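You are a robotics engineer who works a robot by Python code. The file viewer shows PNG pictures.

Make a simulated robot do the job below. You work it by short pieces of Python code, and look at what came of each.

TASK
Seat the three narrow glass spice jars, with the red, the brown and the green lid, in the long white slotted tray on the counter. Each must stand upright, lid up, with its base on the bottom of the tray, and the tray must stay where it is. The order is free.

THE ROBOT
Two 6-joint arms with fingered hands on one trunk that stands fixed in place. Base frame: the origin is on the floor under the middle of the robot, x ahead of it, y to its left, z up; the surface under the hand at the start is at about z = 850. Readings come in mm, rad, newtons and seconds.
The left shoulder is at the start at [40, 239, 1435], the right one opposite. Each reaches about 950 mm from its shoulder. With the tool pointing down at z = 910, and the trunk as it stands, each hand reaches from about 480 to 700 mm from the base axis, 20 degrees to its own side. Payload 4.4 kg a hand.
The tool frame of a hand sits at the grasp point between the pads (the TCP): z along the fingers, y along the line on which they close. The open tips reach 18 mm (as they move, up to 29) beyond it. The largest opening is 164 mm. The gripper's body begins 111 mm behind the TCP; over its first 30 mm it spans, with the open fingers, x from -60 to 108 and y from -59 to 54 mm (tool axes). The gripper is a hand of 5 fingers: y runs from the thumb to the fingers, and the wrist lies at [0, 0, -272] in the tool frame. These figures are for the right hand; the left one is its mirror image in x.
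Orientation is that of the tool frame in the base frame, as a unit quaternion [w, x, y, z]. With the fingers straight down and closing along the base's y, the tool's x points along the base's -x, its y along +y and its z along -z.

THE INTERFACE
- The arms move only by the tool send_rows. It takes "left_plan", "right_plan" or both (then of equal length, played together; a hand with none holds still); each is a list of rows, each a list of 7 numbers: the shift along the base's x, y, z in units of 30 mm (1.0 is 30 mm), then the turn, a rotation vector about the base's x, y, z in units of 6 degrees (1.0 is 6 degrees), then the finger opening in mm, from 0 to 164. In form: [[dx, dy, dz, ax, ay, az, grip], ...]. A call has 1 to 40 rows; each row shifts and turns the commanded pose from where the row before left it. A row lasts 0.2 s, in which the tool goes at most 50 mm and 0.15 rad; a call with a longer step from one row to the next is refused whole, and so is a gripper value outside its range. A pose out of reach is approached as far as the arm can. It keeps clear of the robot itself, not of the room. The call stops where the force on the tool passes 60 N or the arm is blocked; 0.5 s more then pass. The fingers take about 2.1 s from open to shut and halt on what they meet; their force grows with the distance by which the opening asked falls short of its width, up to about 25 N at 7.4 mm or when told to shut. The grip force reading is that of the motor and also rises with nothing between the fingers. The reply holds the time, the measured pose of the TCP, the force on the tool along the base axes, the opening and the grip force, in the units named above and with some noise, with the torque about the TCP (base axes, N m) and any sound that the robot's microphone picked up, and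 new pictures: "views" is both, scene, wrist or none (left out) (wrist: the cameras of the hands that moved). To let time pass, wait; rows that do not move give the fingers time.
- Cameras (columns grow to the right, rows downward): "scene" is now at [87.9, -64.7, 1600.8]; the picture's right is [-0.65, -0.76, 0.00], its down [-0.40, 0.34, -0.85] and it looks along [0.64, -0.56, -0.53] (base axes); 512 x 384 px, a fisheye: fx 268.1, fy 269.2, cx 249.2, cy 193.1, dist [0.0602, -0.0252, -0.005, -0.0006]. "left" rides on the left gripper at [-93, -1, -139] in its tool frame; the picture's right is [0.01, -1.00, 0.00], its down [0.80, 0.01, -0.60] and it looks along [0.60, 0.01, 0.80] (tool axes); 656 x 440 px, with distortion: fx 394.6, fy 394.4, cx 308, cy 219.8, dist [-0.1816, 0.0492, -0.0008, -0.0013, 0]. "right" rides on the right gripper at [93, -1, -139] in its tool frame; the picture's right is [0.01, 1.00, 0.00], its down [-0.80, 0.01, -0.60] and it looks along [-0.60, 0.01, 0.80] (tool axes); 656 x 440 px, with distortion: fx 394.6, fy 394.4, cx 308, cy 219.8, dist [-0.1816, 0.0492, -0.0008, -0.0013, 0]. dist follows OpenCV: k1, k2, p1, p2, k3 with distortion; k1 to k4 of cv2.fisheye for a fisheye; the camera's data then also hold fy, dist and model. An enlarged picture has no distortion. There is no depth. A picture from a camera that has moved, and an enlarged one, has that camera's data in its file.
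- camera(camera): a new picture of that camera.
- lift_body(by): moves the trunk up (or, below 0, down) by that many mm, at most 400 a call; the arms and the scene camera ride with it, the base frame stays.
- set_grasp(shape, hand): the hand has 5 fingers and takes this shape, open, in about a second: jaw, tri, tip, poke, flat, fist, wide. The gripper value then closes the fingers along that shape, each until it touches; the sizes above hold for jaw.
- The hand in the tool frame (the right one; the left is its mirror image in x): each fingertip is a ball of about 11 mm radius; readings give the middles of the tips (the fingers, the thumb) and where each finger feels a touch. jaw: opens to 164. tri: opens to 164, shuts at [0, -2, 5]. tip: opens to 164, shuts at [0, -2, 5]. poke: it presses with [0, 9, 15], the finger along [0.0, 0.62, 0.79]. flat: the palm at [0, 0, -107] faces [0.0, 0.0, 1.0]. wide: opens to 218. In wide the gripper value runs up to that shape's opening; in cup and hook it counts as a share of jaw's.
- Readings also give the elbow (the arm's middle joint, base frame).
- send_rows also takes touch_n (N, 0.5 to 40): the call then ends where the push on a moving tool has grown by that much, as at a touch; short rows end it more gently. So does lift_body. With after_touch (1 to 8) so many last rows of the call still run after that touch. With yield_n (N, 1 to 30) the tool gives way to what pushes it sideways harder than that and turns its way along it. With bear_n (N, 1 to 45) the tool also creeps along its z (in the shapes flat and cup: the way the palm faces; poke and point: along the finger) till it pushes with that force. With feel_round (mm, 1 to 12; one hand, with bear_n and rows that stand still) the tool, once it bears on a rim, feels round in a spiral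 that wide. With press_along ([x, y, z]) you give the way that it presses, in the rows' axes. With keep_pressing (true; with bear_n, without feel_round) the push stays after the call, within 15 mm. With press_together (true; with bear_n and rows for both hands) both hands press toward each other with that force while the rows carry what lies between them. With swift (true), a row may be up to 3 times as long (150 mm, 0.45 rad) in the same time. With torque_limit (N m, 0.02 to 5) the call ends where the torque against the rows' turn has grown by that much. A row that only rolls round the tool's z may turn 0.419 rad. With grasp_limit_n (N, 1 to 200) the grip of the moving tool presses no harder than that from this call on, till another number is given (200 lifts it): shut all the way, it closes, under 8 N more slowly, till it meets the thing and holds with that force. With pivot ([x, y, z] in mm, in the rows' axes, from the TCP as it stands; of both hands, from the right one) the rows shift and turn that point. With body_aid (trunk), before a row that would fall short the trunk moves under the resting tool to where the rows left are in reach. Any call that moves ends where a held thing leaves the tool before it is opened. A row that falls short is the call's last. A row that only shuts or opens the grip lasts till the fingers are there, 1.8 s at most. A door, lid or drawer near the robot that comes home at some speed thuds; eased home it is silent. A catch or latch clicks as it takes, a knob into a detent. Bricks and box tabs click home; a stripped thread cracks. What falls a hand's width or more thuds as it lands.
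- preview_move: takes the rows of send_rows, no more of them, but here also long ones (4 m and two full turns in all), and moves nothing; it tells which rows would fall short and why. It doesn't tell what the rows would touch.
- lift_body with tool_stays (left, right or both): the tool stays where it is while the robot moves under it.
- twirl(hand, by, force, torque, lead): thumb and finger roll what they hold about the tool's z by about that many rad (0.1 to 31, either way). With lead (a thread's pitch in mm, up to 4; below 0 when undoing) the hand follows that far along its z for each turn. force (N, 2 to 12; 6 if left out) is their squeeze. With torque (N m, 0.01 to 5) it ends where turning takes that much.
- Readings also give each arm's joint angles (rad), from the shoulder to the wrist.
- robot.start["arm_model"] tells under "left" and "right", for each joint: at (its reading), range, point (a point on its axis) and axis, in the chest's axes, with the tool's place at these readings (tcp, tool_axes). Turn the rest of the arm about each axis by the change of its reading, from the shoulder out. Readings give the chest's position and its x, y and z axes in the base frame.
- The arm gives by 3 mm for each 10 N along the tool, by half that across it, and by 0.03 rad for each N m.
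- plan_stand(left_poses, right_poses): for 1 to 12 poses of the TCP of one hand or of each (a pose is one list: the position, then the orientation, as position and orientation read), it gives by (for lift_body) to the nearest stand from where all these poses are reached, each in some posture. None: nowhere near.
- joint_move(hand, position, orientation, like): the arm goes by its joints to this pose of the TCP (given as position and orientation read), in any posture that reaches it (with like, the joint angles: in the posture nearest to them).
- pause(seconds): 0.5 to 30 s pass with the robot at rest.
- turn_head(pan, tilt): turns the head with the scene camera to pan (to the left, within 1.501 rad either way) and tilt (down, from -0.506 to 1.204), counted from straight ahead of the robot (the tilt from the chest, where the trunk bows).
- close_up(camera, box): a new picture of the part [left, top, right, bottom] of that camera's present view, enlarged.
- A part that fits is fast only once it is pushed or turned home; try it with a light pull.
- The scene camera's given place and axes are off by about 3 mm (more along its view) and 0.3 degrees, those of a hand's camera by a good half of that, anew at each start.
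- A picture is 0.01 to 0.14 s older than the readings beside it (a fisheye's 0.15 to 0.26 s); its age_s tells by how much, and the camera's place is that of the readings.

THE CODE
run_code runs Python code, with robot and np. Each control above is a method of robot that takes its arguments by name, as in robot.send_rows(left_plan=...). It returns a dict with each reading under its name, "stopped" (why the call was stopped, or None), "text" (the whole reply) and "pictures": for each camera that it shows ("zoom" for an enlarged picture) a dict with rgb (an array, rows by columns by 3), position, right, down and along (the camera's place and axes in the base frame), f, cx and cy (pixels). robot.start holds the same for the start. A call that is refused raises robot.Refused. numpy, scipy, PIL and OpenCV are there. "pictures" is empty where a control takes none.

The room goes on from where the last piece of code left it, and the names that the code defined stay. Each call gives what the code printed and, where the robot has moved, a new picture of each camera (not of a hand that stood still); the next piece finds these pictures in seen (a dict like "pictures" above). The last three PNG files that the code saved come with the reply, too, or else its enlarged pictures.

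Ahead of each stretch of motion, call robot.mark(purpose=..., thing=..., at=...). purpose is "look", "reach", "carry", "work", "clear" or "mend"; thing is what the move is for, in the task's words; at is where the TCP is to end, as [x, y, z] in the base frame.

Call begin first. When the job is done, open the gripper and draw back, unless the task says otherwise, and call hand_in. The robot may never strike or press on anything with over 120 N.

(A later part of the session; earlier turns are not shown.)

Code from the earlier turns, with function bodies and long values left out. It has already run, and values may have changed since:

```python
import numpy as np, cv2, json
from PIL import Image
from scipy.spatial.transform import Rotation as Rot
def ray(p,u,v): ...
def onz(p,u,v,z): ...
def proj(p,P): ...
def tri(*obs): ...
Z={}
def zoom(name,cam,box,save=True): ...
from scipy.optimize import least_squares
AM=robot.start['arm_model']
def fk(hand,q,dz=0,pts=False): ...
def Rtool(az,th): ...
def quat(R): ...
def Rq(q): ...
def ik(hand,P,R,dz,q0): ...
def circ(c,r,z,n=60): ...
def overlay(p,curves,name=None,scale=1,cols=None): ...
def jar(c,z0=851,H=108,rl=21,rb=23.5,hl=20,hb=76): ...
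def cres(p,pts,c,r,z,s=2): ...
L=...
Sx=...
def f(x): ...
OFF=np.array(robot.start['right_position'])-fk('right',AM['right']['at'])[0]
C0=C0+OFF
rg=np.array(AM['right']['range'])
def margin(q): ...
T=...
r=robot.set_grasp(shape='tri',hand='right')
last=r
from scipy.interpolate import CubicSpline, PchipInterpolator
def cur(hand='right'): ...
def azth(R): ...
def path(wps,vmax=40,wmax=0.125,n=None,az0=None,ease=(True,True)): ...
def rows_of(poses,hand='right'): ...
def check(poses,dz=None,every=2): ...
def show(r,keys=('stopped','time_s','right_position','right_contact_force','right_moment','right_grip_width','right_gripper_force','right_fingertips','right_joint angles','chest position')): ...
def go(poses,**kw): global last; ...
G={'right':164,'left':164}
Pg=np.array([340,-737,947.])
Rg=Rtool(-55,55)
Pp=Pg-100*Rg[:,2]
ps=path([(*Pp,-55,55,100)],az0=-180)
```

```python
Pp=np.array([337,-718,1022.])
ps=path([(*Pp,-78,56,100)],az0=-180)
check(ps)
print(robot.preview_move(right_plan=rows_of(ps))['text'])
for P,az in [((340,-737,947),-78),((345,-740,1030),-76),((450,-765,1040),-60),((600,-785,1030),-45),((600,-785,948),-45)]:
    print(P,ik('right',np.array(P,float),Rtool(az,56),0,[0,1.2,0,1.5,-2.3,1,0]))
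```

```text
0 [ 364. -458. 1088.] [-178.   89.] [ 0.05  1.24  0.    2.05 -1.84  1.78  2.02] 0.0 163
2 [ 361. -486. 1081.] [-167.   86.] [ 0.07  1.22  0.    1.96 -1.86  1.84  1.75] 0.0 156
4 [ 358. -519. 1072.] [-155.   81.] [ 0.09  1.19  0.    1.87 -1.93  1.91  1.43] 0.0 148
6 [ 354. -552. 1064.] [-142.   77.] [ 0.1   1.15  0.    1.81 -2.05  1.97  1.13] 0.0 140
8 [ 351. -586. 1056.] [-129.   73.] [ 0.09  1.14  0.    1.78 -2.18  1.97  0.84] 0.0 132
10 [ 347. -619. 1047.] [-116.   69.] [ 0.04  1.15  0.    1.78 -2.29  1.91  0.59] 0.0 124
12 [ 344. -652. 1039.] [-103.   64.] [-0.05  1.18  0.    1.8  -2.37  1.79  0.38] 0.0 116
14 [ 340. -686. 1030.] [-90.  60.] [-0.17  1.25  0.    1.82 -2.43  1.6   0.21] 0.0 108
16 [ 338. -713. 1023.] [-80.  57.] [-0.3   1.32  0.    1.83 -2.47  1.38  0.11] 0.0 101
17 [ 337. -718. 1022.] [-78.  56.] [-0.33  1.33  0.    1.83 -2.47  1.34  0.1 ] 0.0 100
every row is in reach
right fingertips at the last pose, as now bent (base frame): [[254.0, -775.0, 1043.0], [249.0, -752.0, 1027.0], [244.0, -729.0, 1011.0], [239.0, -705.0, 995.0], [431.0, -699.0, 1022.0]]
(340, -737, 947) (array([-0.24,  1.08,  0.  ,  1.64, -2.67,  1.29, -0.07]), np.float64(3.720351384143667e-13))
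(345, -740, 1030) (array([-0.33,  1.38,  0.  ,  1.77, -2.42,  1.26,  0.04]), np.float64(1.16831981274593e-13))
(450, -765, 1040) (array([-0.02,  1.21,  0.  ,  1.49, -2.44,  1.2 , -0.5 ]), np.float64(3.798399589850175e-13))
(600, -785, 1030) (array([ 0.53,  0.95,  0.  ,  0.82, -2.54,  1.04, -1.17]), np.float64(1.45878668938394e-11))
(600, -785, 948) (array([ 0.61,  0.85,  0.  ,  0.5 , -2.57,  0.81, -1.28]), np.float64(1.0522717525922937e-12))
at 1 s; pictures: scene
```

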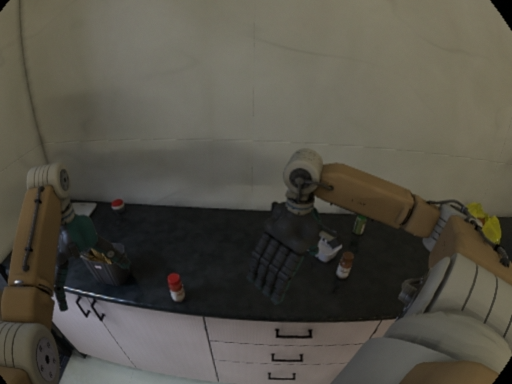

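```python
r=go(ps)
```

```text
stopped None
time_s 5.7
right_position [335.9, -718.1, 1024.6]
right_contact_force [-0.8, -0.4, -0.6]
right_moment [-0.01, 0.02, -0.03]
right_grip_width 99.0
right_gripper_force 0.1
right_fingertips [[42.9, 61.3, 5.6], [13.3, 61.1, 6.2], [-14.1, 61.3, 5.5], [-43.2, 60.8, 6.0], [-0.3, -64.3, 4.4]]
right_joint angles [-0.335, 1.351, 0.0, 1.84, -2.468, 1.339, 0.113]
chest position [8.4, -6.7, 1421.7]
az,th [-77.95  56.12] y_z 0.0048
right joints allow a turn about the tool's z of [2.793, -2.967]
at 6 s; pictures: scene, right
```

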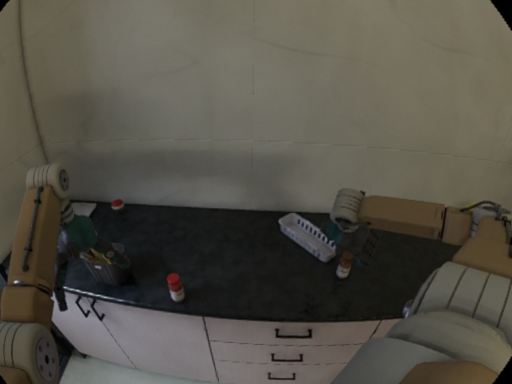

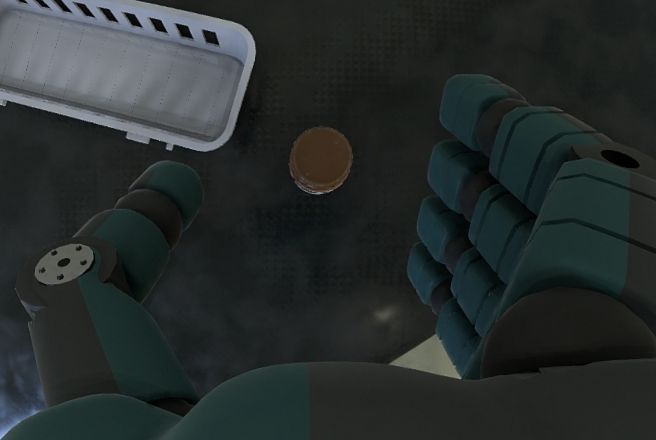

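```python
V1=dict(seen)
zoom('br_h','right',[265,120,385,200]);zoom('tr_h','right',[0,0,270,180]);zoom('tr_s','scene',[272,200,347,275])
print({k:v for k,v in Z['br_h'].items() if k!='rgb'})
```

```text
{'position': array([ 338.3, -716. , 1191.2]), 'right': array([-0.98, -0.22,  0.01]), 'down': array([-0.22,  0.97,  0.05]), 'along': array([-0.02,  0.05, -1.  ]), 'f': 2119.5, 'cx': 233.9, 'cy': 548.1, 'age_s': 0.11}
at 6 s; pictures: br_h.png, tr_h.png, tr_s.png
```

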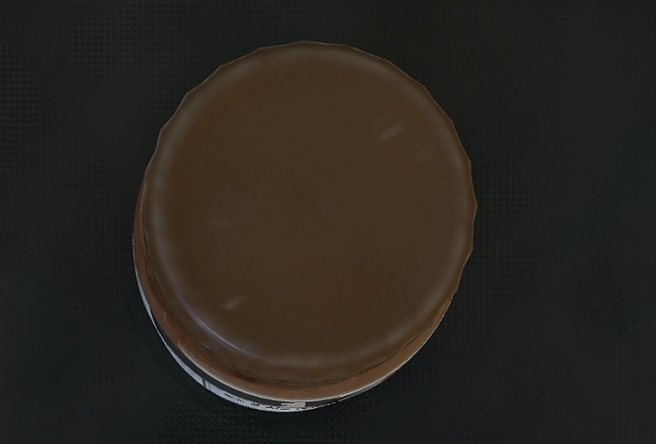

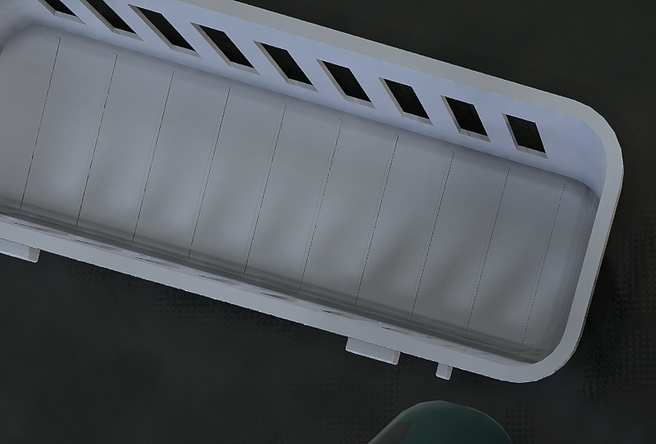

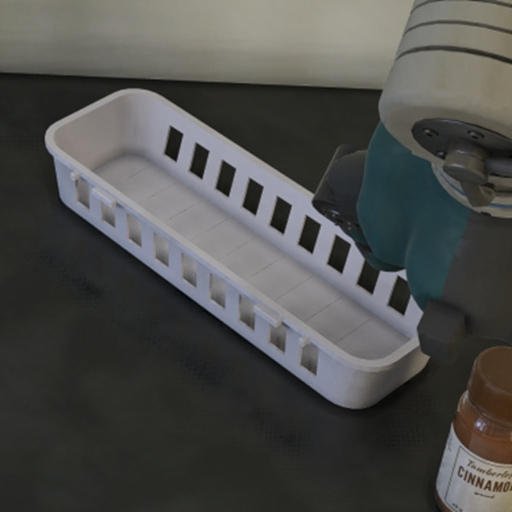

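```python
print('slot',tri((Z['tr_h'],547,157),(Z['t1'],33,154)),tri((Z['tr_h'],516,149),(Z['t1'],52,192)))
print('slot2',tri((Z['tr_h'],489,141),(Z['t1'],69,225)),tri((Z['tr_h'],459,133),(Z['t1'],88,261)))
print('tab',tri((Z['tr_h'],346,350),(Z['t1'],344,343)),tri((Z['tr_h'],397,364),(Z['t1'],328,293)))
print('br top',tri((Z['br_h'],311,207),(Z['br_s'],304,194)), onz(Z['br_h'],311,207,953))
print('lid r',[np.linalg.norm(onz(Z['br_h'],u,v,952)-onz(Z['br_h'],311,207,952)) for u,v in [(305,41),(477,205),(146,207)]])
# floor lines
print('floor',tri((Z['tr_h'],565,183),(Z['t1'],64,122)),tri((Z['tr_h'],509,167),(Z['t1'],99,192)),tri((Z['tr_h'],454,151),(Z['t1'],133,258)))
def rrect(c,yaw,L,W,r,z):
    pts=[]
    for sx,sy,a0 in ((1,1,0),(-1,1,90),(-1,-1,180),(1,-1,270)):
        for a in np.radians(np.linspace(a0,a0+90,10)): pts.append([sx*(L/2-r)+r*np.cos(a),sy*(W/2-r)+r*np.sin(a)])
    pts.append(pts[0]); pts=np.array(pts)
    out=[]
    for a,b in zip(pts[:-1],pts[1:]):
        n=max(1,int(np.linalg.norm(b-a)/1)); out+=[a+(b-a)*k/n for k in range(n)]
    pts=np.array(out+[pts[-1]])
    y=np.radians(yaw);R=np.array([[np.cos(y),-np.sin(y)],[np.sin(y),np.cos(y)]])
    return np.c_[pts@R.T+c,np.full(len(pts),z)]
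def pres(p,pts,curve):
    uv=proj(p,curve); out=[]
    for q in pts:
        q=np.array(q,float); a=uv[:-1]; d=uv[1:]-a; t=np.clip(((q-a)*d).sum(1)/((d*d).sum(1)+1e-12),0,1)
        e=q-(a+t[:,None]*d); i=np.argmin((e*e).sum(1))
        out.append(np.linalg.norm(e[i])*np.sign(d[i,0]*e[i,1]-d[i,1]*e[i,0])*np.dot(curve[i]-p['position'],p['along'])/p['f'])
    return out
rim={'tr_h':[(250,2),(400,44),(570,94),(610,120),(623,165),(605,250),(580,345),(555,373),(515,382),(300,318),(100,258)],
 't1':[(0,84),(130,92),(215,125),(250,170),(300,290),(360,440)],
 't2':[(100,130),(215,320),(250,347),(300,357)],
 'tr_s':[(46,135),(60,120),(115,92),(140,89),(170,102),(300,188)]}
def f(x):
    r=[]
    for k,pts in rim.items():
        c=x[:2]+(x[7:9] if k=='tr_s' else 0)
        r+=pres(Z[k],pts,rrect(c,x[2],x[3],x[4],x[5],x[6]))
    return np.r_[r,0.1*x[7:9]]
rr=least_squares(f,[535,-780,0,270,90,18,897,0,0],loss='soft_l1',diff_step=1e-4,x_scale=1);print(rr.x,rr.fun.round(1))
TR=rr.x
for k,n in (('tr_h','a.png'),('tr_s','b.png'),('t2','c.png')):
    overlay(Z[k],[rrect(TR[:2]+(TR[7:9] if k=='tr_s' else 0),*TR[2:7])],n,1.5)
```

```text
slot (array([ 441.85, -829.95,  852.57]), [3.5, 3.5]) (array([ 454.5 , -830.11,  853.35]), [3.3, 3.3])
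slot2 (array([ 466.01, -830.86,  853.3 ]), [3.4, 3.4]) (array([ 478.71, -831.22,  853.58]), [3.5, 3.5])
tab (array([ 489.49, -733.02,  886.62]), [2.5, 2.5]) (array([ 471.57, -731.97,  884.94]), [3.4, 3.4])
br top (array([ 337.75, -740.81,  956.4 ]), [5.4, 5.4]) [ 332.75 -743.45  953.  ]
lid r [np.float64(18.41927843925837), np.float64(18.63877771441367), np.float64(18.492914881085497)]
floor (array([ 435.29, -824.35,  842.65]), [3.7, 3.7]) (array([ 459.62, -825.86,  842.38]), [3.4, 3.4]) (array([ 484.07, -827.53,  841.64]), [3.5, 3.5])
[ 548.29 -796.38   -3.55  295.14  105.43   23.47  887.79    6.98   -5.58] [-0.4  0.7  1.1  0.4 -0.5  0.8  1.5  1.3  0.9 -0.2 -0.9 -7.7 -6.9 -1.8  0.8  0.7 -0.3 -0.8 -0.4  0.2 -0.2 -1.2  0.3  0.6  0.2 -0.1 -0.9  0.7 -0.6]
at 6 s; pictures: a.png, b.png, c.png
```

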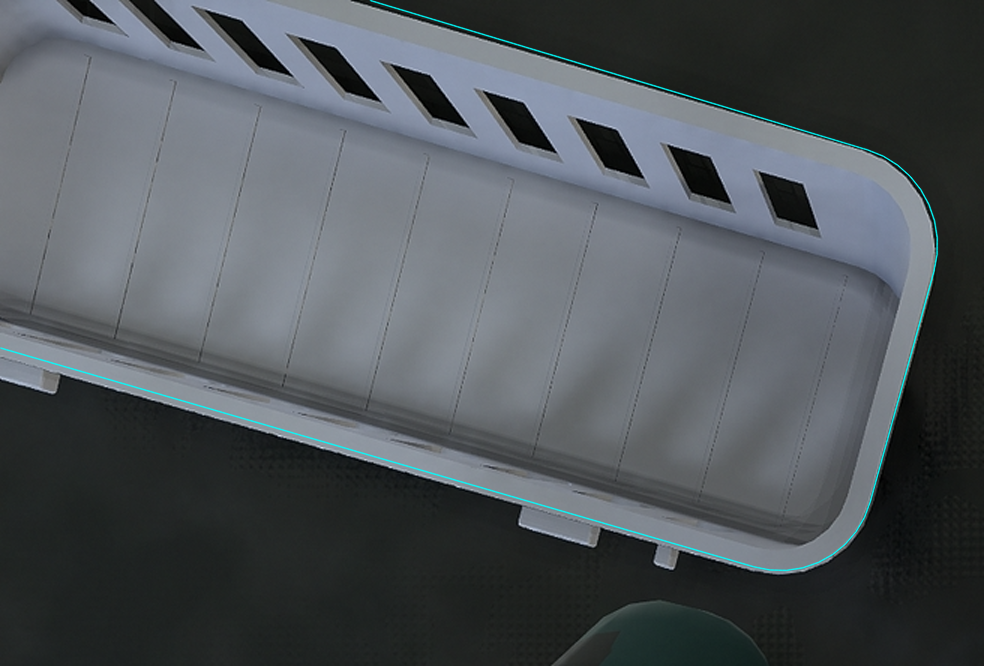

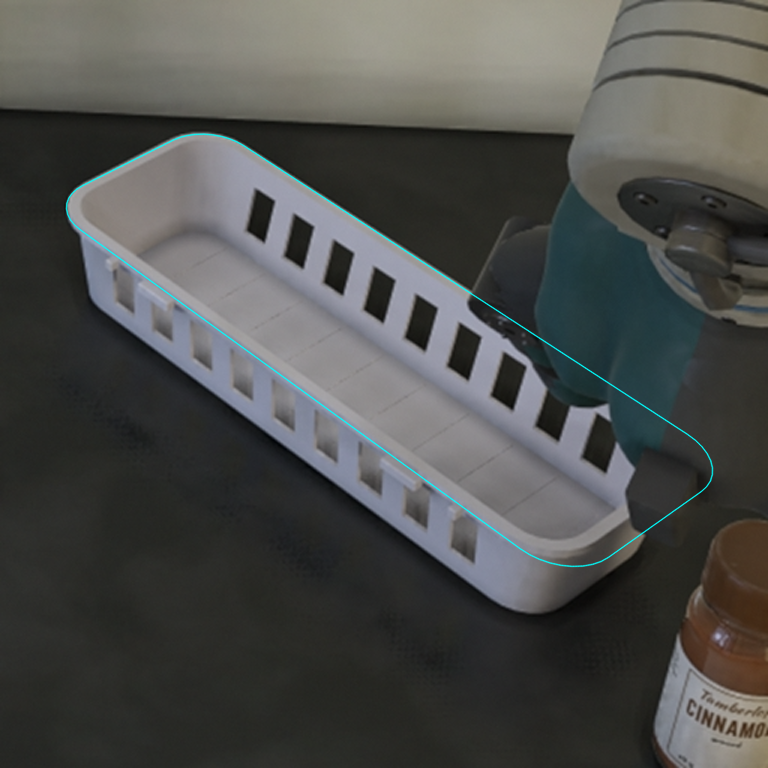

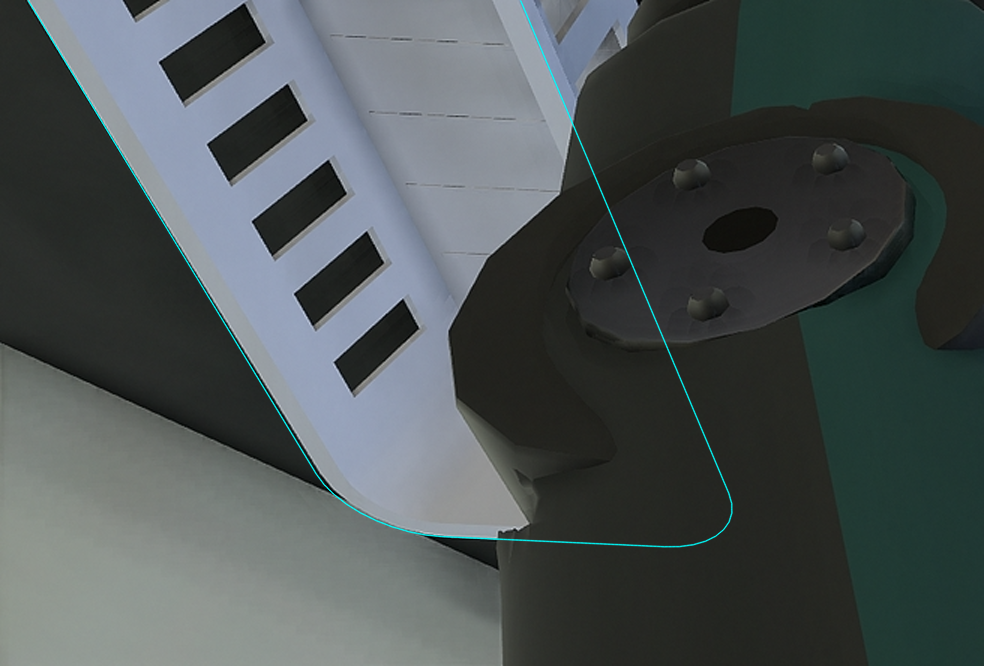

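```python
zoom('s1','scene',[275,207,315,247]);zoom('s2','scene',[300,228,340,268]);zoom('s3','scene',[325,243,365,283])
for k in ('s1','s2','s3'):
    Image.fromarray(cv2.resize(Z[k]['rgb'],None,fx=2,fy=2,interpolation=cv2.INTER_CUBIC)).save(k+'.png')
```

```text
at 6 s; pictures: s1.png, s2.png, s3.png
```

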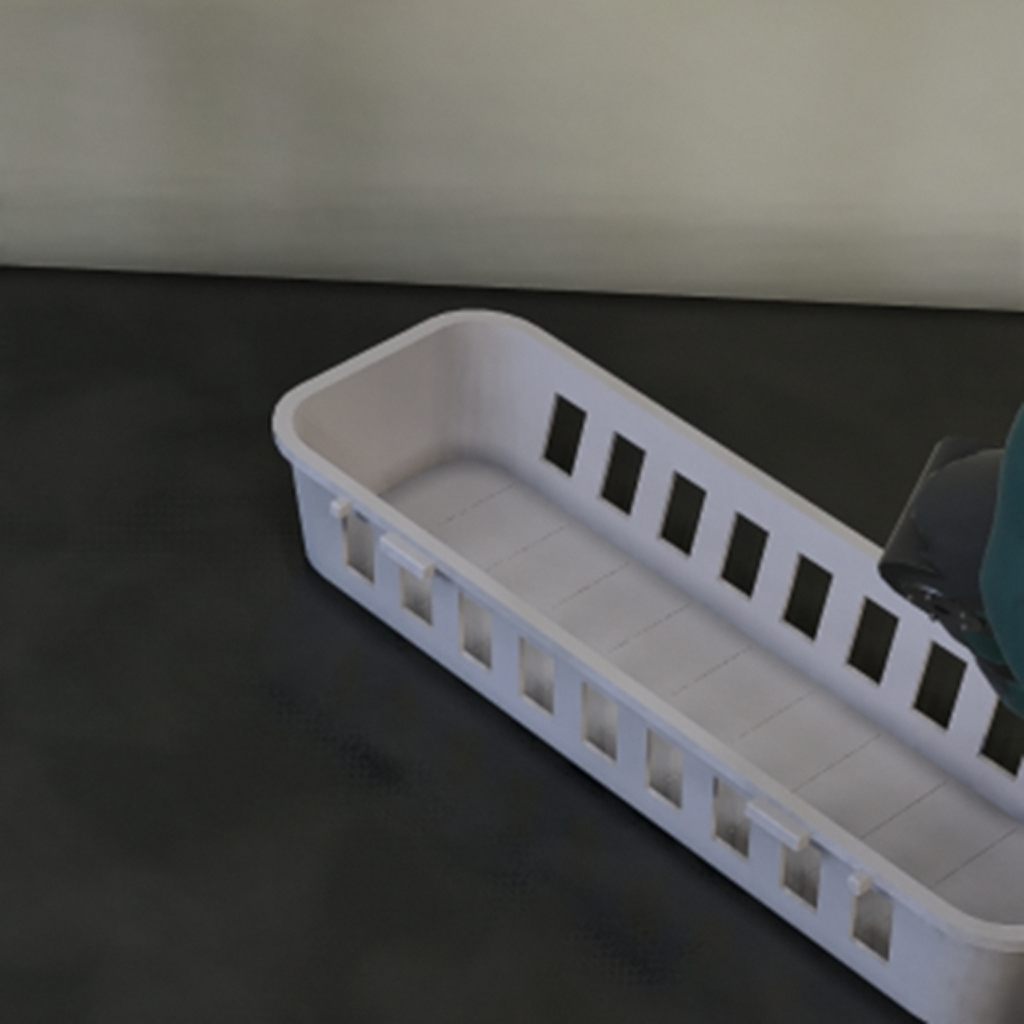

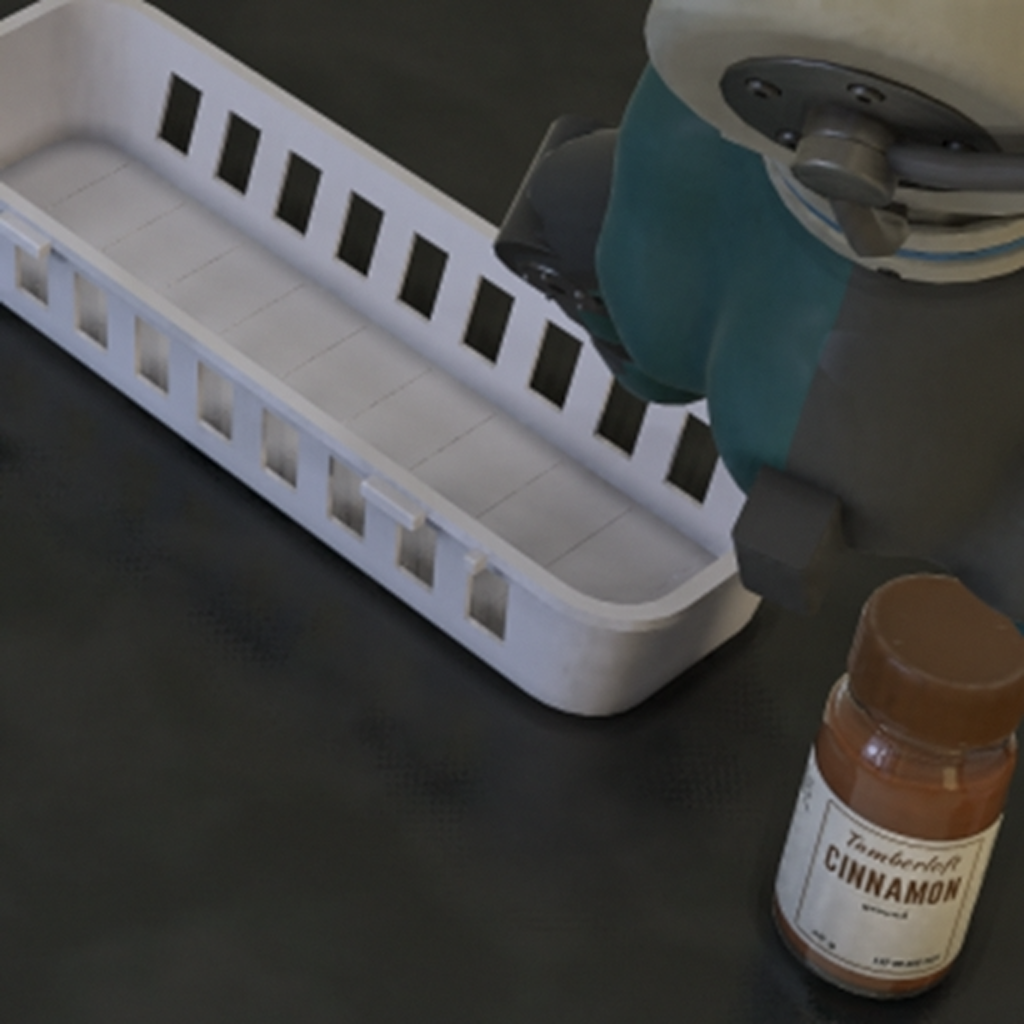

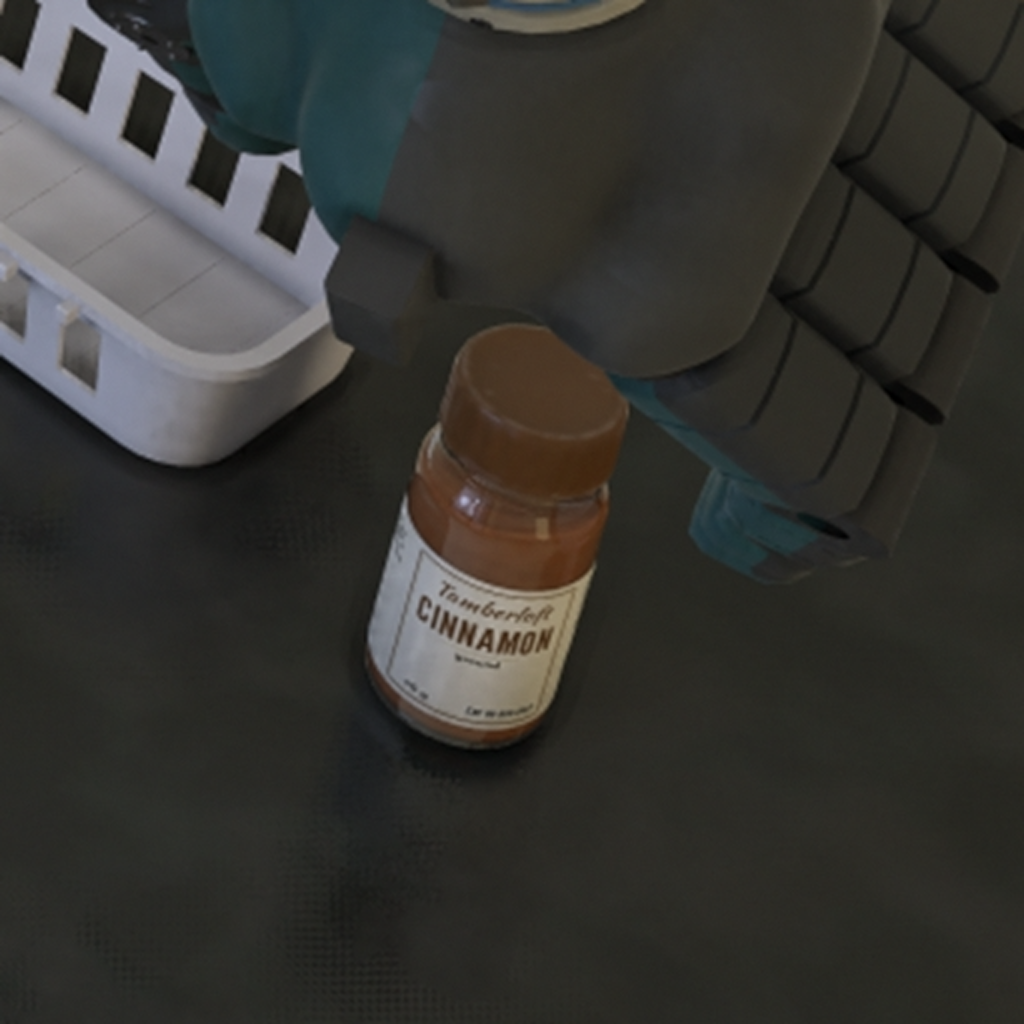

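```python
for k in ('t1','t2','tr_h'):
    Image.fromarray(cv2.resize(Z[k]['rgb'],None,fx=2,fy=2,interpolation=cv2.INTER_CUBIC)).save(k+'.png')
```

```text
at 6 s; pictures: t1.png, t2.png, tr_h.png
```

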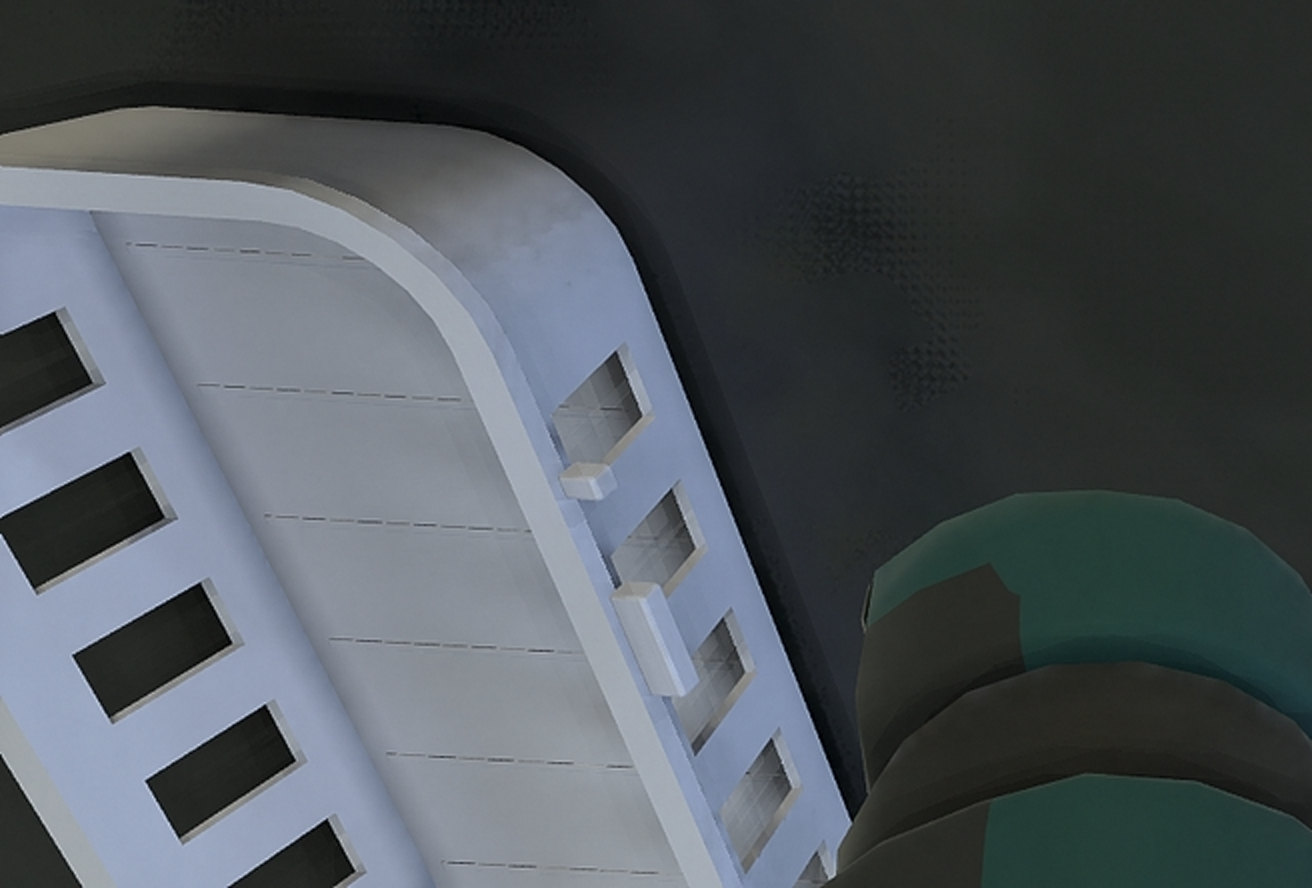

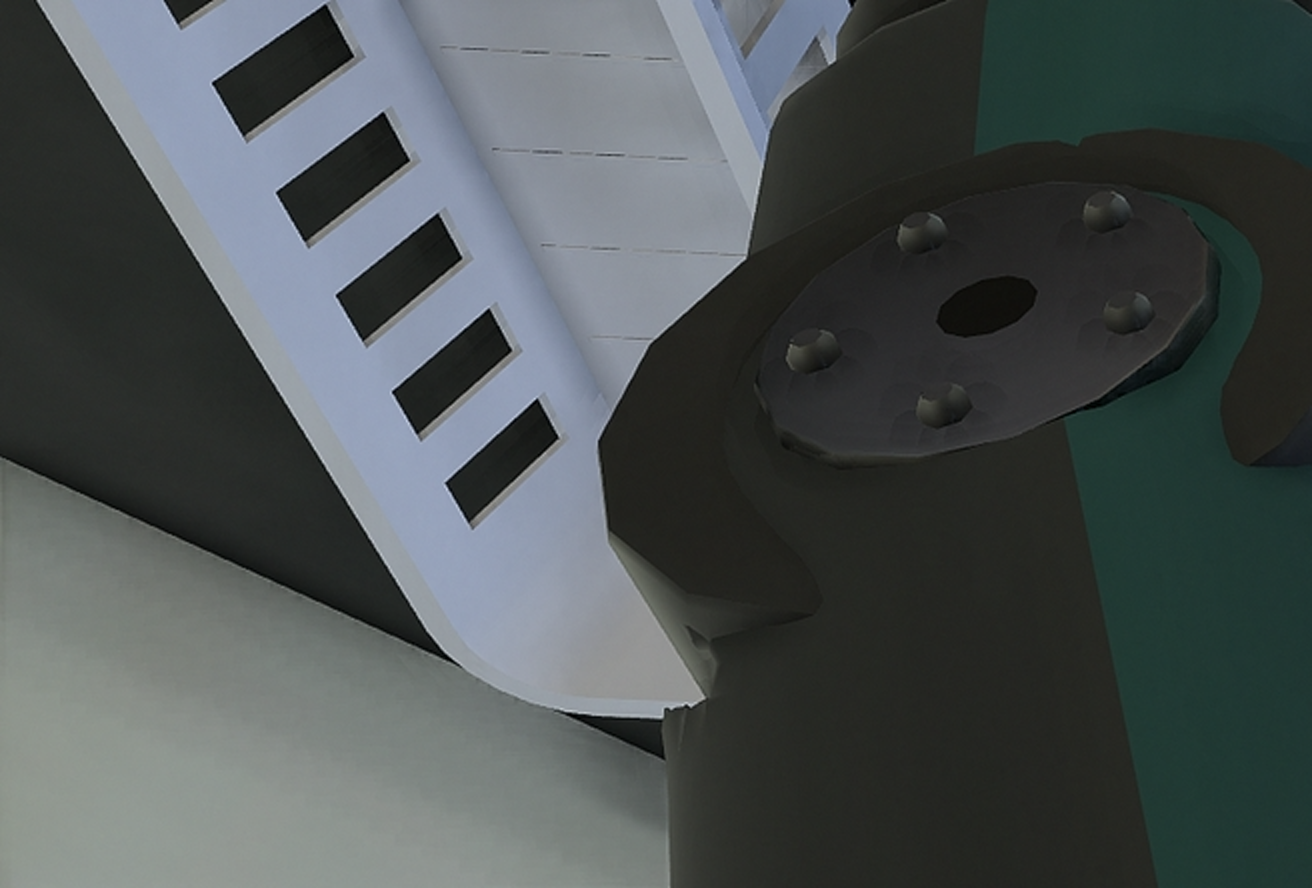

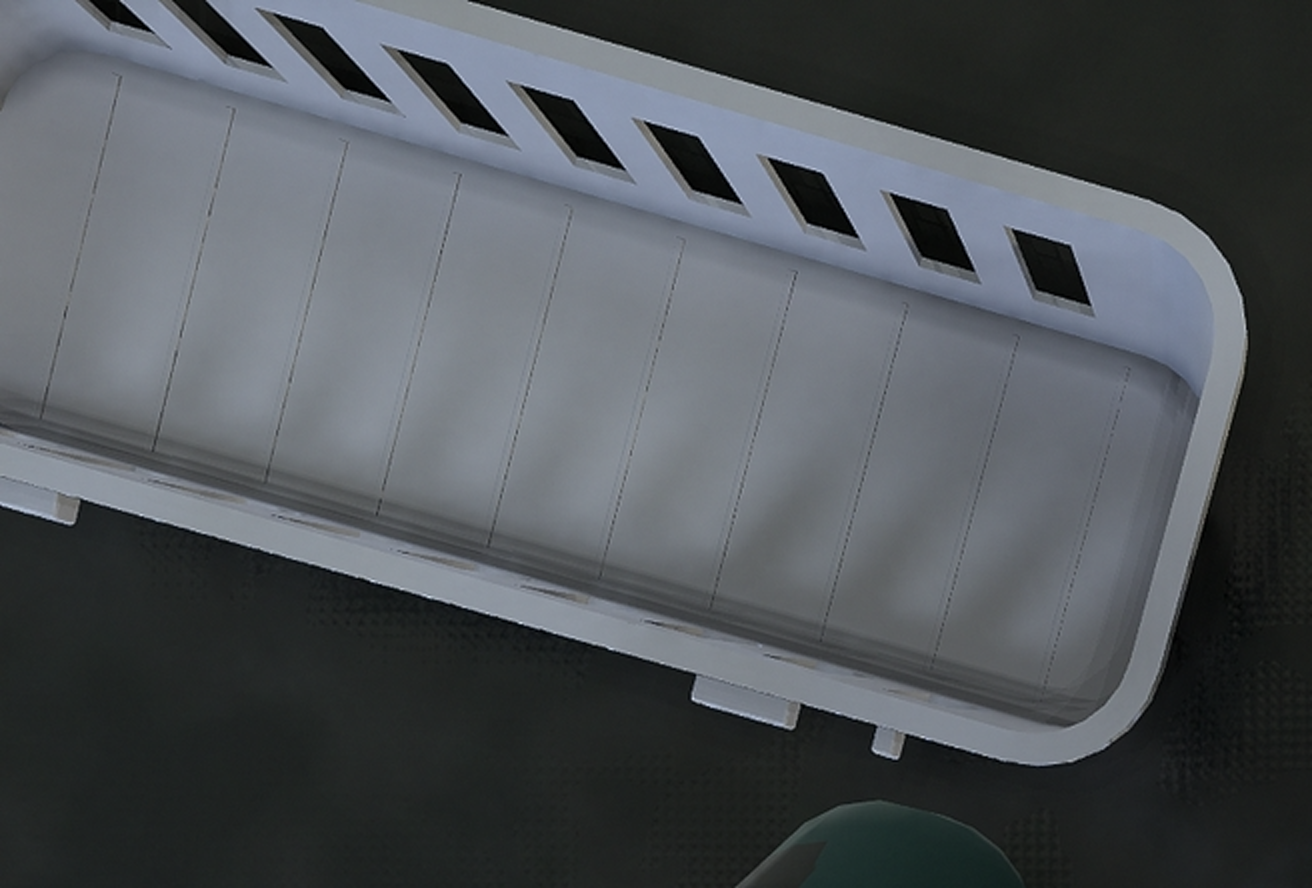

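```python
OBS={'tr_h':dict(far={1:dict(TF=(1003,225),TN=(1072,245),BN=(1095,316),BF=(1032,297)),2:dict(TF=(880,190),TN=(947,208),BN=(980,283),BF=(918,266)),3:dict(TF=(757,154),TN=(824,173),BN=(866,250),BF=(805,232)),4:dict(TF=(633,118),TN=(698,136),BN=(751,216),BF=(690,198)),5:dict(TF=(508,81),TN=(574,100),BN=(635,183),BF=(575,165)),6:dict(TF=(383,45),TN=(448,64),BN=(520,150),BF=(459,132)),7:dict(TF=(256,8),TN=(323,27),BN=(404,116),BF=(343,98)),8:dict(BN=(287,82),BF=(226,64)),9:dict(BN=(170,48),BF=(109,30))},
 ff={1:(1130,368),2:(1018,336),3:(907,304),4:(796,271),5:(684,239),6:(572,206),7:(460,174),8:(347,141),9:(234,108),10:(120,75)},
 fn={3:(822,639),4:(711,608),5:(600,577),6:(489,546),7:(378,514),8:(266,482),9:(153,450),10:(41,418)}),
't1':dict(far={1:dict(BN=(65,307),BF=(105,383)),2:dict(BN=(138,448),BF=(176,519),TF=(37,595)),3:dict(BN=(208,578),BF=(243,645),TF=(112,724),TN=(73,656)),4:dict(BN=(273,700),BF=(306,762),TF=(183,844),TN=(146,781)),5:dict(BN=(334,815),BF=(365,873))},
 ff={1:(127,243),2:(198,384),3:(265,515),4:(328,638),5:(387,753),6:(442,861)},
 near={1:dict(BN=(627,343),BF=(654,417)),2:dict(BN=(680,480),BF=(707,548)),3:dict(BN=(732,607),BF=(756,672)),4:dict(BN=(780,728),BF=(802,786))}),
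't2':dict(far={9:dict(TN=(445,483),TF=(472,529),BN=(543,395),BF=(567,437)),8:dict(TN=(392,392),TF=(420,441),BN=(496,304),BF=(521,349)),7:dict(TN=(336,295),TF=(366,347),BN=(445,208),BF=(471,256)),6:dict(TN=(276,193),TF=(307,247),BN=(391,107),BF=(419,158)),5:dict(TN=(212,84),TF=(246,142),BF=(364,55))}),
's1':dict(far={9:dict(TF=(556,392),TN=(586,413),BN=(571,478),BF=(541,457)),8:dict(TF=(614,431),TN=(645,451),BN=(629,517),BF=(598,495)),7:dict(TF=(674,470),TN=(706,491),BN=(689,557),BF=(658,535)),6:dict(TF=(736,510),TN=(768,532),BN=(750,599),BF=(718,576)),5:dict(TF=(799,552),TN=(833,574),BN=(814,641),BF=(781,618)),4:dict(TF=(864,595),TN=(898,617),BN=(879,686),BF=(845,662)),3:dict(TF=(931,640),TN=(967,663),BN=(946,731),BF=(911,707))},
 near={9:dict(BN=(374,584),BF=(346,562)),7:dict(BN=(491,670),BF=(461,648)),6:dict(BN=(553,715),BF=(521,692)),5:dict(BN=(616,761),BF=(583,738)),4:dict(BN=(681,809),BF=(647,785)),3:dict(BN=(748,858),BF=(714,833)),2:dict(BN=(817,909),BF=(781,884)),1:dict(BN=(888,962),BF=(852,935))}),
's2':dict(far={1:dict(BN=(702,506),BF=(665,481)),2:dict(BN=(631,457),BF=(595,432))})}
def corr(p,e):
    R=np.stack([p['right'],p['down'],p['along']],1); U,_,Vt=np.linalg.svd(R); R=U@Vt
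    R2=R@Rot.from_rotvec(np.radians(e[3:6])).as_matrix()
    q=dict(p); q['position']=p['position']+R@e[:3]; q['right'],q['down'],q['along']=R2.T; return q
camof={'tr_h':('right',1),'br_h':('right',1),'t1':('right',0),'t2':('right',0),'tray_r':('right',0),'s1':('scene',3),'s2':('scene',3),'s3':('scene',3),'br_s':('scene',2),'red_s':('scene',2),'gr_s':('scene',2),'red_l':('left',4)}
def tray_pt(T,kind,k,cn=None):
    cx,cy,yaw,p,w,vb,vt,zb,zt,t,vf,zf=T
    if kind in('far','near'):
        u=(k-5)*p+(w if cn[1]=='F' else -w); v=(vb if cn[0]=='B' else vt); z=zb if cn[0]=='B' else zt
        v=-v if kind=='far' else v+t
    else: u=(k-5.5)*p; v=-vf if kind=='ff' else vf; z=zf
    a=np.radians(yaw); return [cx+u*np.cos(a)-v*np.sin(a),cy+u*np.sin(a)+v*np.cos(a),z]
def tray_res(p,D,T,s=2):
    X=[];U=[]
    for kind,dd in D.items():
        for k,v in dd.items():
            if isinstance(v,dict):
                for cn,uv in v.items(): X.append(tray_pt(T,kind,k,cn));U.append(uv)
            else: X.append(tray_pt(T,kind,k));U.append(v)
    X=np.array(X);U=(np.array(U)+.5)/s-.5
    return ((proj(p,X)-U)*(((X-p['position'])@p['along'])/p['f'])[:,None]).ravel()
def cres(p,pts,c,r,z,s=2):
    return pres(p,(np.array(pts)+.5)/s-.5,circ(c,r,z,121))
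BRS=dict(top=[(456,360),(480,335),(520,323),(628,402)],lb=[(441,432),(470,470),(510,491),(555,498),(595,490)],base=[(366,665),(380,700),(420,732),(470,749),(515,742)])
BRH=dict(top=[(305,41),(220,65),(160,130),(390,61),(455,123),(477,205),(462,272)])
def unpack(x):
    E={'right':x[0:6],'scene':x[6:12],'left':x[12:18]}; V=x[18:48].reshape(5,6)
    return E,V,x[48:60],x[60:]
def f(x):
    E,V,T,J=unpack(x); P={k:corr(Z[k],E[c]+V[v]) for k,(c,v) in camof.items()}
    r=[]
    for k,D in OBS.items(): r+=list(tray_res(P[k],D,T)/0.4)
    red=J[0:2];br=J[2:4];zt,zl,zb,rl,rb=J[4:9]
    for k,D,c,s in (('red_l',L,red,2),('red_s',Sx,red,2),('s3',BRS,br,2),('br_h',BRH,br,1)):
        for n,(rr_,zz) in dict(top=(rl,zt),lb=(J[9],zl),base=(rb,zb)).items():
            if n in D: r+=list(np.array(cres(P[k],D[n],c,rr_,zz,s))/0.4)
    sg=np.array([1,1,1,.1,.1,.1])
    r+=list(E['right']/(1.7*sg))+list(E['left']/(1.7*sg))+list(E['scene']/(3*sg*[1,1,1.5,1,1,1]))+list((V/(0.5*sg)).ravel())
    r+=[(T[11]-zb)/1.5]
    return np.array(r)
x0=np.r_[np.zeros(48),545,-790,-3.5,24,6,38,40,862,885,2,32,853,645,-240,334,-742,952,936,853,19,21.4,19.3]
ba=least_squares(f,x0,loss='soft_l1',x_scale='jac',max_nfev=40)
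E,V,T,J=unpack(ba.x);print(E,V,T,J,np.std(ba.fun),sep='\n')
cov=np.linalg.inv(ba.jac.T@ba.jac);print(np.sqrt(np.diag(cov))[48:])
```

```text
{'right': array([-3.3 ,  0.74, -4.  , -0.03, -0.12,  0.08]), 'scene': array([-2.01,  4.76,  0.29,  0.01,  0.43, -0.2 ]), 'left': array([-0.26, -0.31,  1.28,  0.15, -0.03, -0.  ])}
[[-0.13  0.01  0.04 -0.02  0.03 -0.02]
 [-0.01  0.05 -0.18  0.02 -0.04  0.03]
 [-0.   -0.06  0.01  0.01 -0.    0.01]
 [-0.04  0.14 -0.   -0.01  0.01 -0.02]
 [-0.02 -0.03  0.09  0.01 -0.   -0.  ]]
[ 542.69 -791.72   -3.29   23.68    6.2    40.26   43.75  864.81  888.85    2.67   35.89  853.6 ]
[ 644.4  -241.12  336.35 -742.63  951.25  935.44  852.23   18.95   21.43   19.75]
0.6404073036509732
[1.18 1.2  0.17 0.09 0.05 0.23 0.26 2.51 2.46 0.37 0.19 2.54 1.74 1.52 0.96 1.13 2.22 2.29 2.41 0.17 0.34 0.31]
at 6 s; pictures: none, as the robot has not moved
```

```python
EC={k:v.copy() for k,v in E.items()}; TT=T.copy(); JJ=J.copy()
def fwd(az): a=np.radians(az); return np.array([np.cos(a),np.sin(a),0])
Pg=np.array([336.4,-742.6,946.])-3*fwd(-78)
ps=path([(*Pg,-78,56,66)],vmax=20)
check(ps,every=3)
r=go(ps)
```

```text
0 [ 336. -719. 1020.] [-78.  56.] [-0.33  1.33  0.    1.82 -2.48  1.34  0.09] 0.0 98
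3 [ 336. -731.  977.] [-78.  56.] [-0.28  1.18  0.    1.72 -2.6   1.31 -0.01] 0.0 80
6 [ 336. -740.  946.] [-78.  56.] [-0.25  1.08  0.    1.64 -2.67  1.27 -0.07] 0.0 66
stopped None
time_s 7.5
right_position [336.2, -737.3, 945.3]
right_contact_force [-0.1, -0.7, 0.4]
right_moment [-0.01, 0.02, -0.04]
right_grip_width 64.6
right_gripper_force 0.1
right_fingertips [[43.3, 44.7, 6.2], [14.0, 44.7, 6.1], [-13.8, 45.1, 5.9], [-42.7, 45.5, 6.1], [-0.4, -45.6, 2.8]]
right_joint angles [-0.255, 1.086, 0.0, 1.644, -2.669, 1.267, -0.058]
chest position [8.4, -6.8, 1421.7]
az,th [-77.89  56.25] y_z -0.004
right joints allow a turn about the tool's z of [2.967, -2.793]
at 7 s; pictures: scene, right
```

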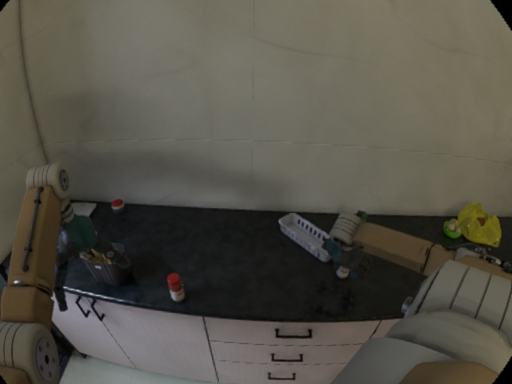

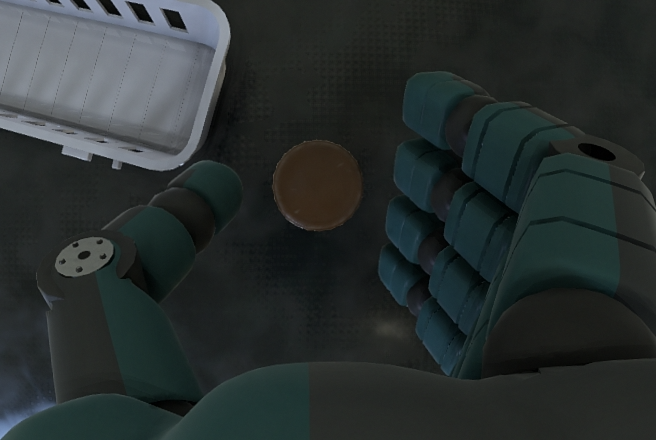

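```python
def hz(name,box): 
    p=corr(zoom(name,'right',box,False),EC['right']); Z[name+'_c']=p; return p
def lidfit(p,mask,z):
    cs,_=cv2.findContours(mask.astype(np.uint8),cv2.RETR_EXTERNAL,cv2.CHAIN_APPROX_NONE)
    c=max(cs,key=cv2.contourArea)[:,0][::4]
    X=np.array([onz(p,u,v,z)[:2] for u,v in c])
    r=least_squares(lambda x:np.linalg.norm(X-x[:2],axis=1)-x[2],[*X.mean(0),19],loss='cauchy',f_scale=.3)
    return r.x,np.median(np.abs(r.fun))
def tipcurves(r):
    P=np.array(r['right_position']);R=Rq(r['right_orientation'])
    W=[P+R@np.array(t) for t in r['right_fingertips']]
    return W,[circ(w[:2],11,w[2]) for w in W]
p=hz('g1',[160,60,480,320])
im=p['rgb'].astype(int); m=(im[...,0]-im[...,2]>18)
m=cv2.morphologyEx(m.astype(np.uint8),cv2.MORPH_OPEN,np.ones((3,3)))
print(lidfit(p,m,951.3))
W,cv=tipcurves(last);print(np.array(W))
overlay(p,cv+[circ(JJ[2:4],18.95,951.3)],'a.png',2)
zoom('b','scene',[320,240,370,290])
```

```text
(array([ 336.27, -744.63,   17.91]), np.float64(0.2869760814878113))
[[ 300.7  -785.26  964.02]
 [ 295.64 -761.38  947.83]
 [ 290.43 -738.74  932.55]
 [ 285.09 -715.42  916.32]
 [ 381.05 -728.92  942.93]]
at 7 s; pictures: a.png, b.png
```

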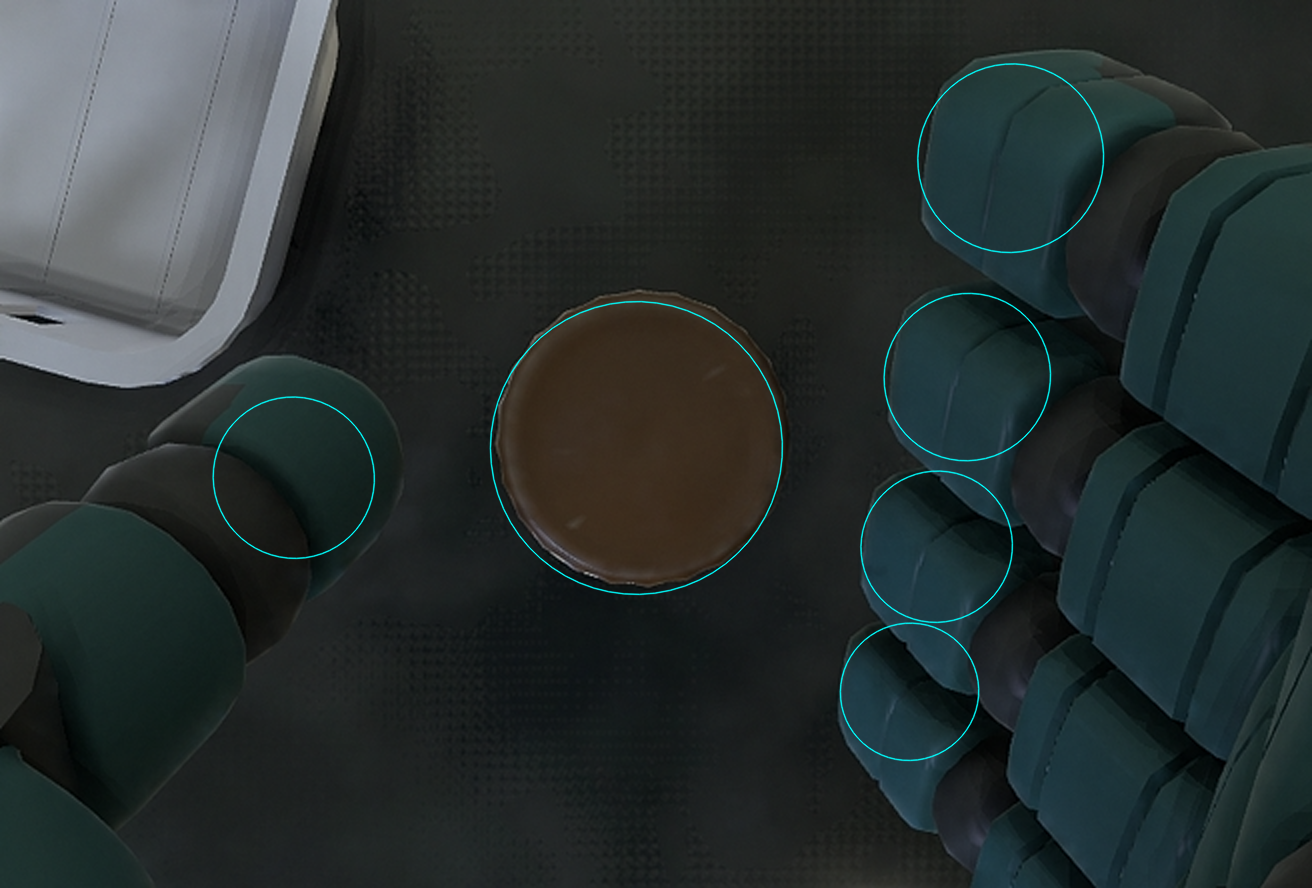

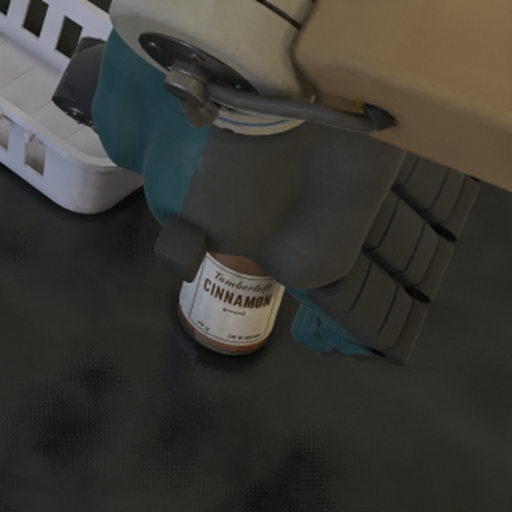

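```python
P,R=cur()
P1=P+3.5*fwd(-78)+[-0.8,0,0.5]
ps=[(P1,R,52),(P1,R,0),(P1,R,0),(P1,R,0)]
r=go(ps,grasp_limit_n=16)
print(r['text'])
```

```text
stopped None
time_s 9.4
right_position [335.8, -740.9, 945.6]
right_contact_force [-0.4, 0.4, 0.7]
right_moment [-0.02, 0.01, 0.01]
right_grip_width 31.4
right_gripper_force 0.0
right_fingertips [[43.5, 24.3, 6.5], [14.5, 24.9, 7.5], [-13.9, 25.2, 7.0], [-42.9, 25.3, 7.2], [-0.1, -32.8, 4.0]]
right_joint angles [-0.255, 1.093, 0.0, 1.634, -2.662, 1.258, -0.063]
chest position [8.2, -6.6, 1421.7]
az,th [-77.96  56.07] y_z -0.0041
left_mean force [0.05, 0.28, 0.1]
right_mean force [-0.6, -0.06, 0.69]
right_touch [None, [9.8, 16.1, 2.6], [-10.2, 17.4, 6.2], None, [0.2, -19.8, 3.4]]
right joints allow a turn about the tool's z of [2.967, -2.793]
time_s: 9.4
left_position: [631.0, -21.0, 1110.6]
left_orientation: [-0.002, -0.001, 1.0, 0.0]
left_contact_force: [0.5, 0.0, 0.4]
left_mean force: [0.05, 0.28, 0.1]
left_moment: [-0.03, -0.01, -0.01]
left_grip_width: 164.1
left_gripper_force: 0.0
left_shape: jaw
left_fingertips: [[-43.6, 92.6, 6.1], [-14.6, 93.4, 6.2], [14.9, 92.9, 6.5], [43.1, 92.8, 6.3], [0.7, -97.6, 3.2]]
left_joint angles: [1.147, -0.157, 0.0, 0.899, 0.099, -1.957, 2.026]
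left_elbow: [341.3, 122.6, 1290.7]
right_position: [335.8, -740.9, 945.6]
right_orientation: [0.182, 0.743, -0.602, 0.228]
right_contact_force: [-0.4, 0.4, 0.7]
right_mean force: [-0.6, -0.06, 0.69]
right_moment: [-0.02, 0.01, 0.01]
right_grip_width: 31.4
right_gripper_force: 0.0
right_shape: tri
right_fingertips: [[43.5, 24.3, 6.5], [14.5, 24.9, 7.5], [-13.9, 25.2, 7.0], [-42.9, 25.3, 7.2], [-0.1, -32.8, 4.0]]
right_touch: [-, [9.8, 16.1, 2.6], [-10.2, 17.4, 6.2], -, [0.2, -19.8, 3.4]]
right_joint angles: [-0.255, 1.093, 0.0, 1.634, -2.662, 1.258, -0.063]
right_elbow: [-18.4, -555.6, 1261.7]
right joints allow a turn about the tool's z of: [2.967, -2.793]
trunk travel left (down, up): [-675.0, 67.0]
chest position: [8.2, -6.6, 1421.7]
chest axes: [[1.0, 0.0, -0.0063], [0.0, 1.0, 0.0044], [0.0063, -0.0044, 1.0]]
head pan, tilt: [-0.712, 0.548]
at 9 s; pictures: scene, right
```

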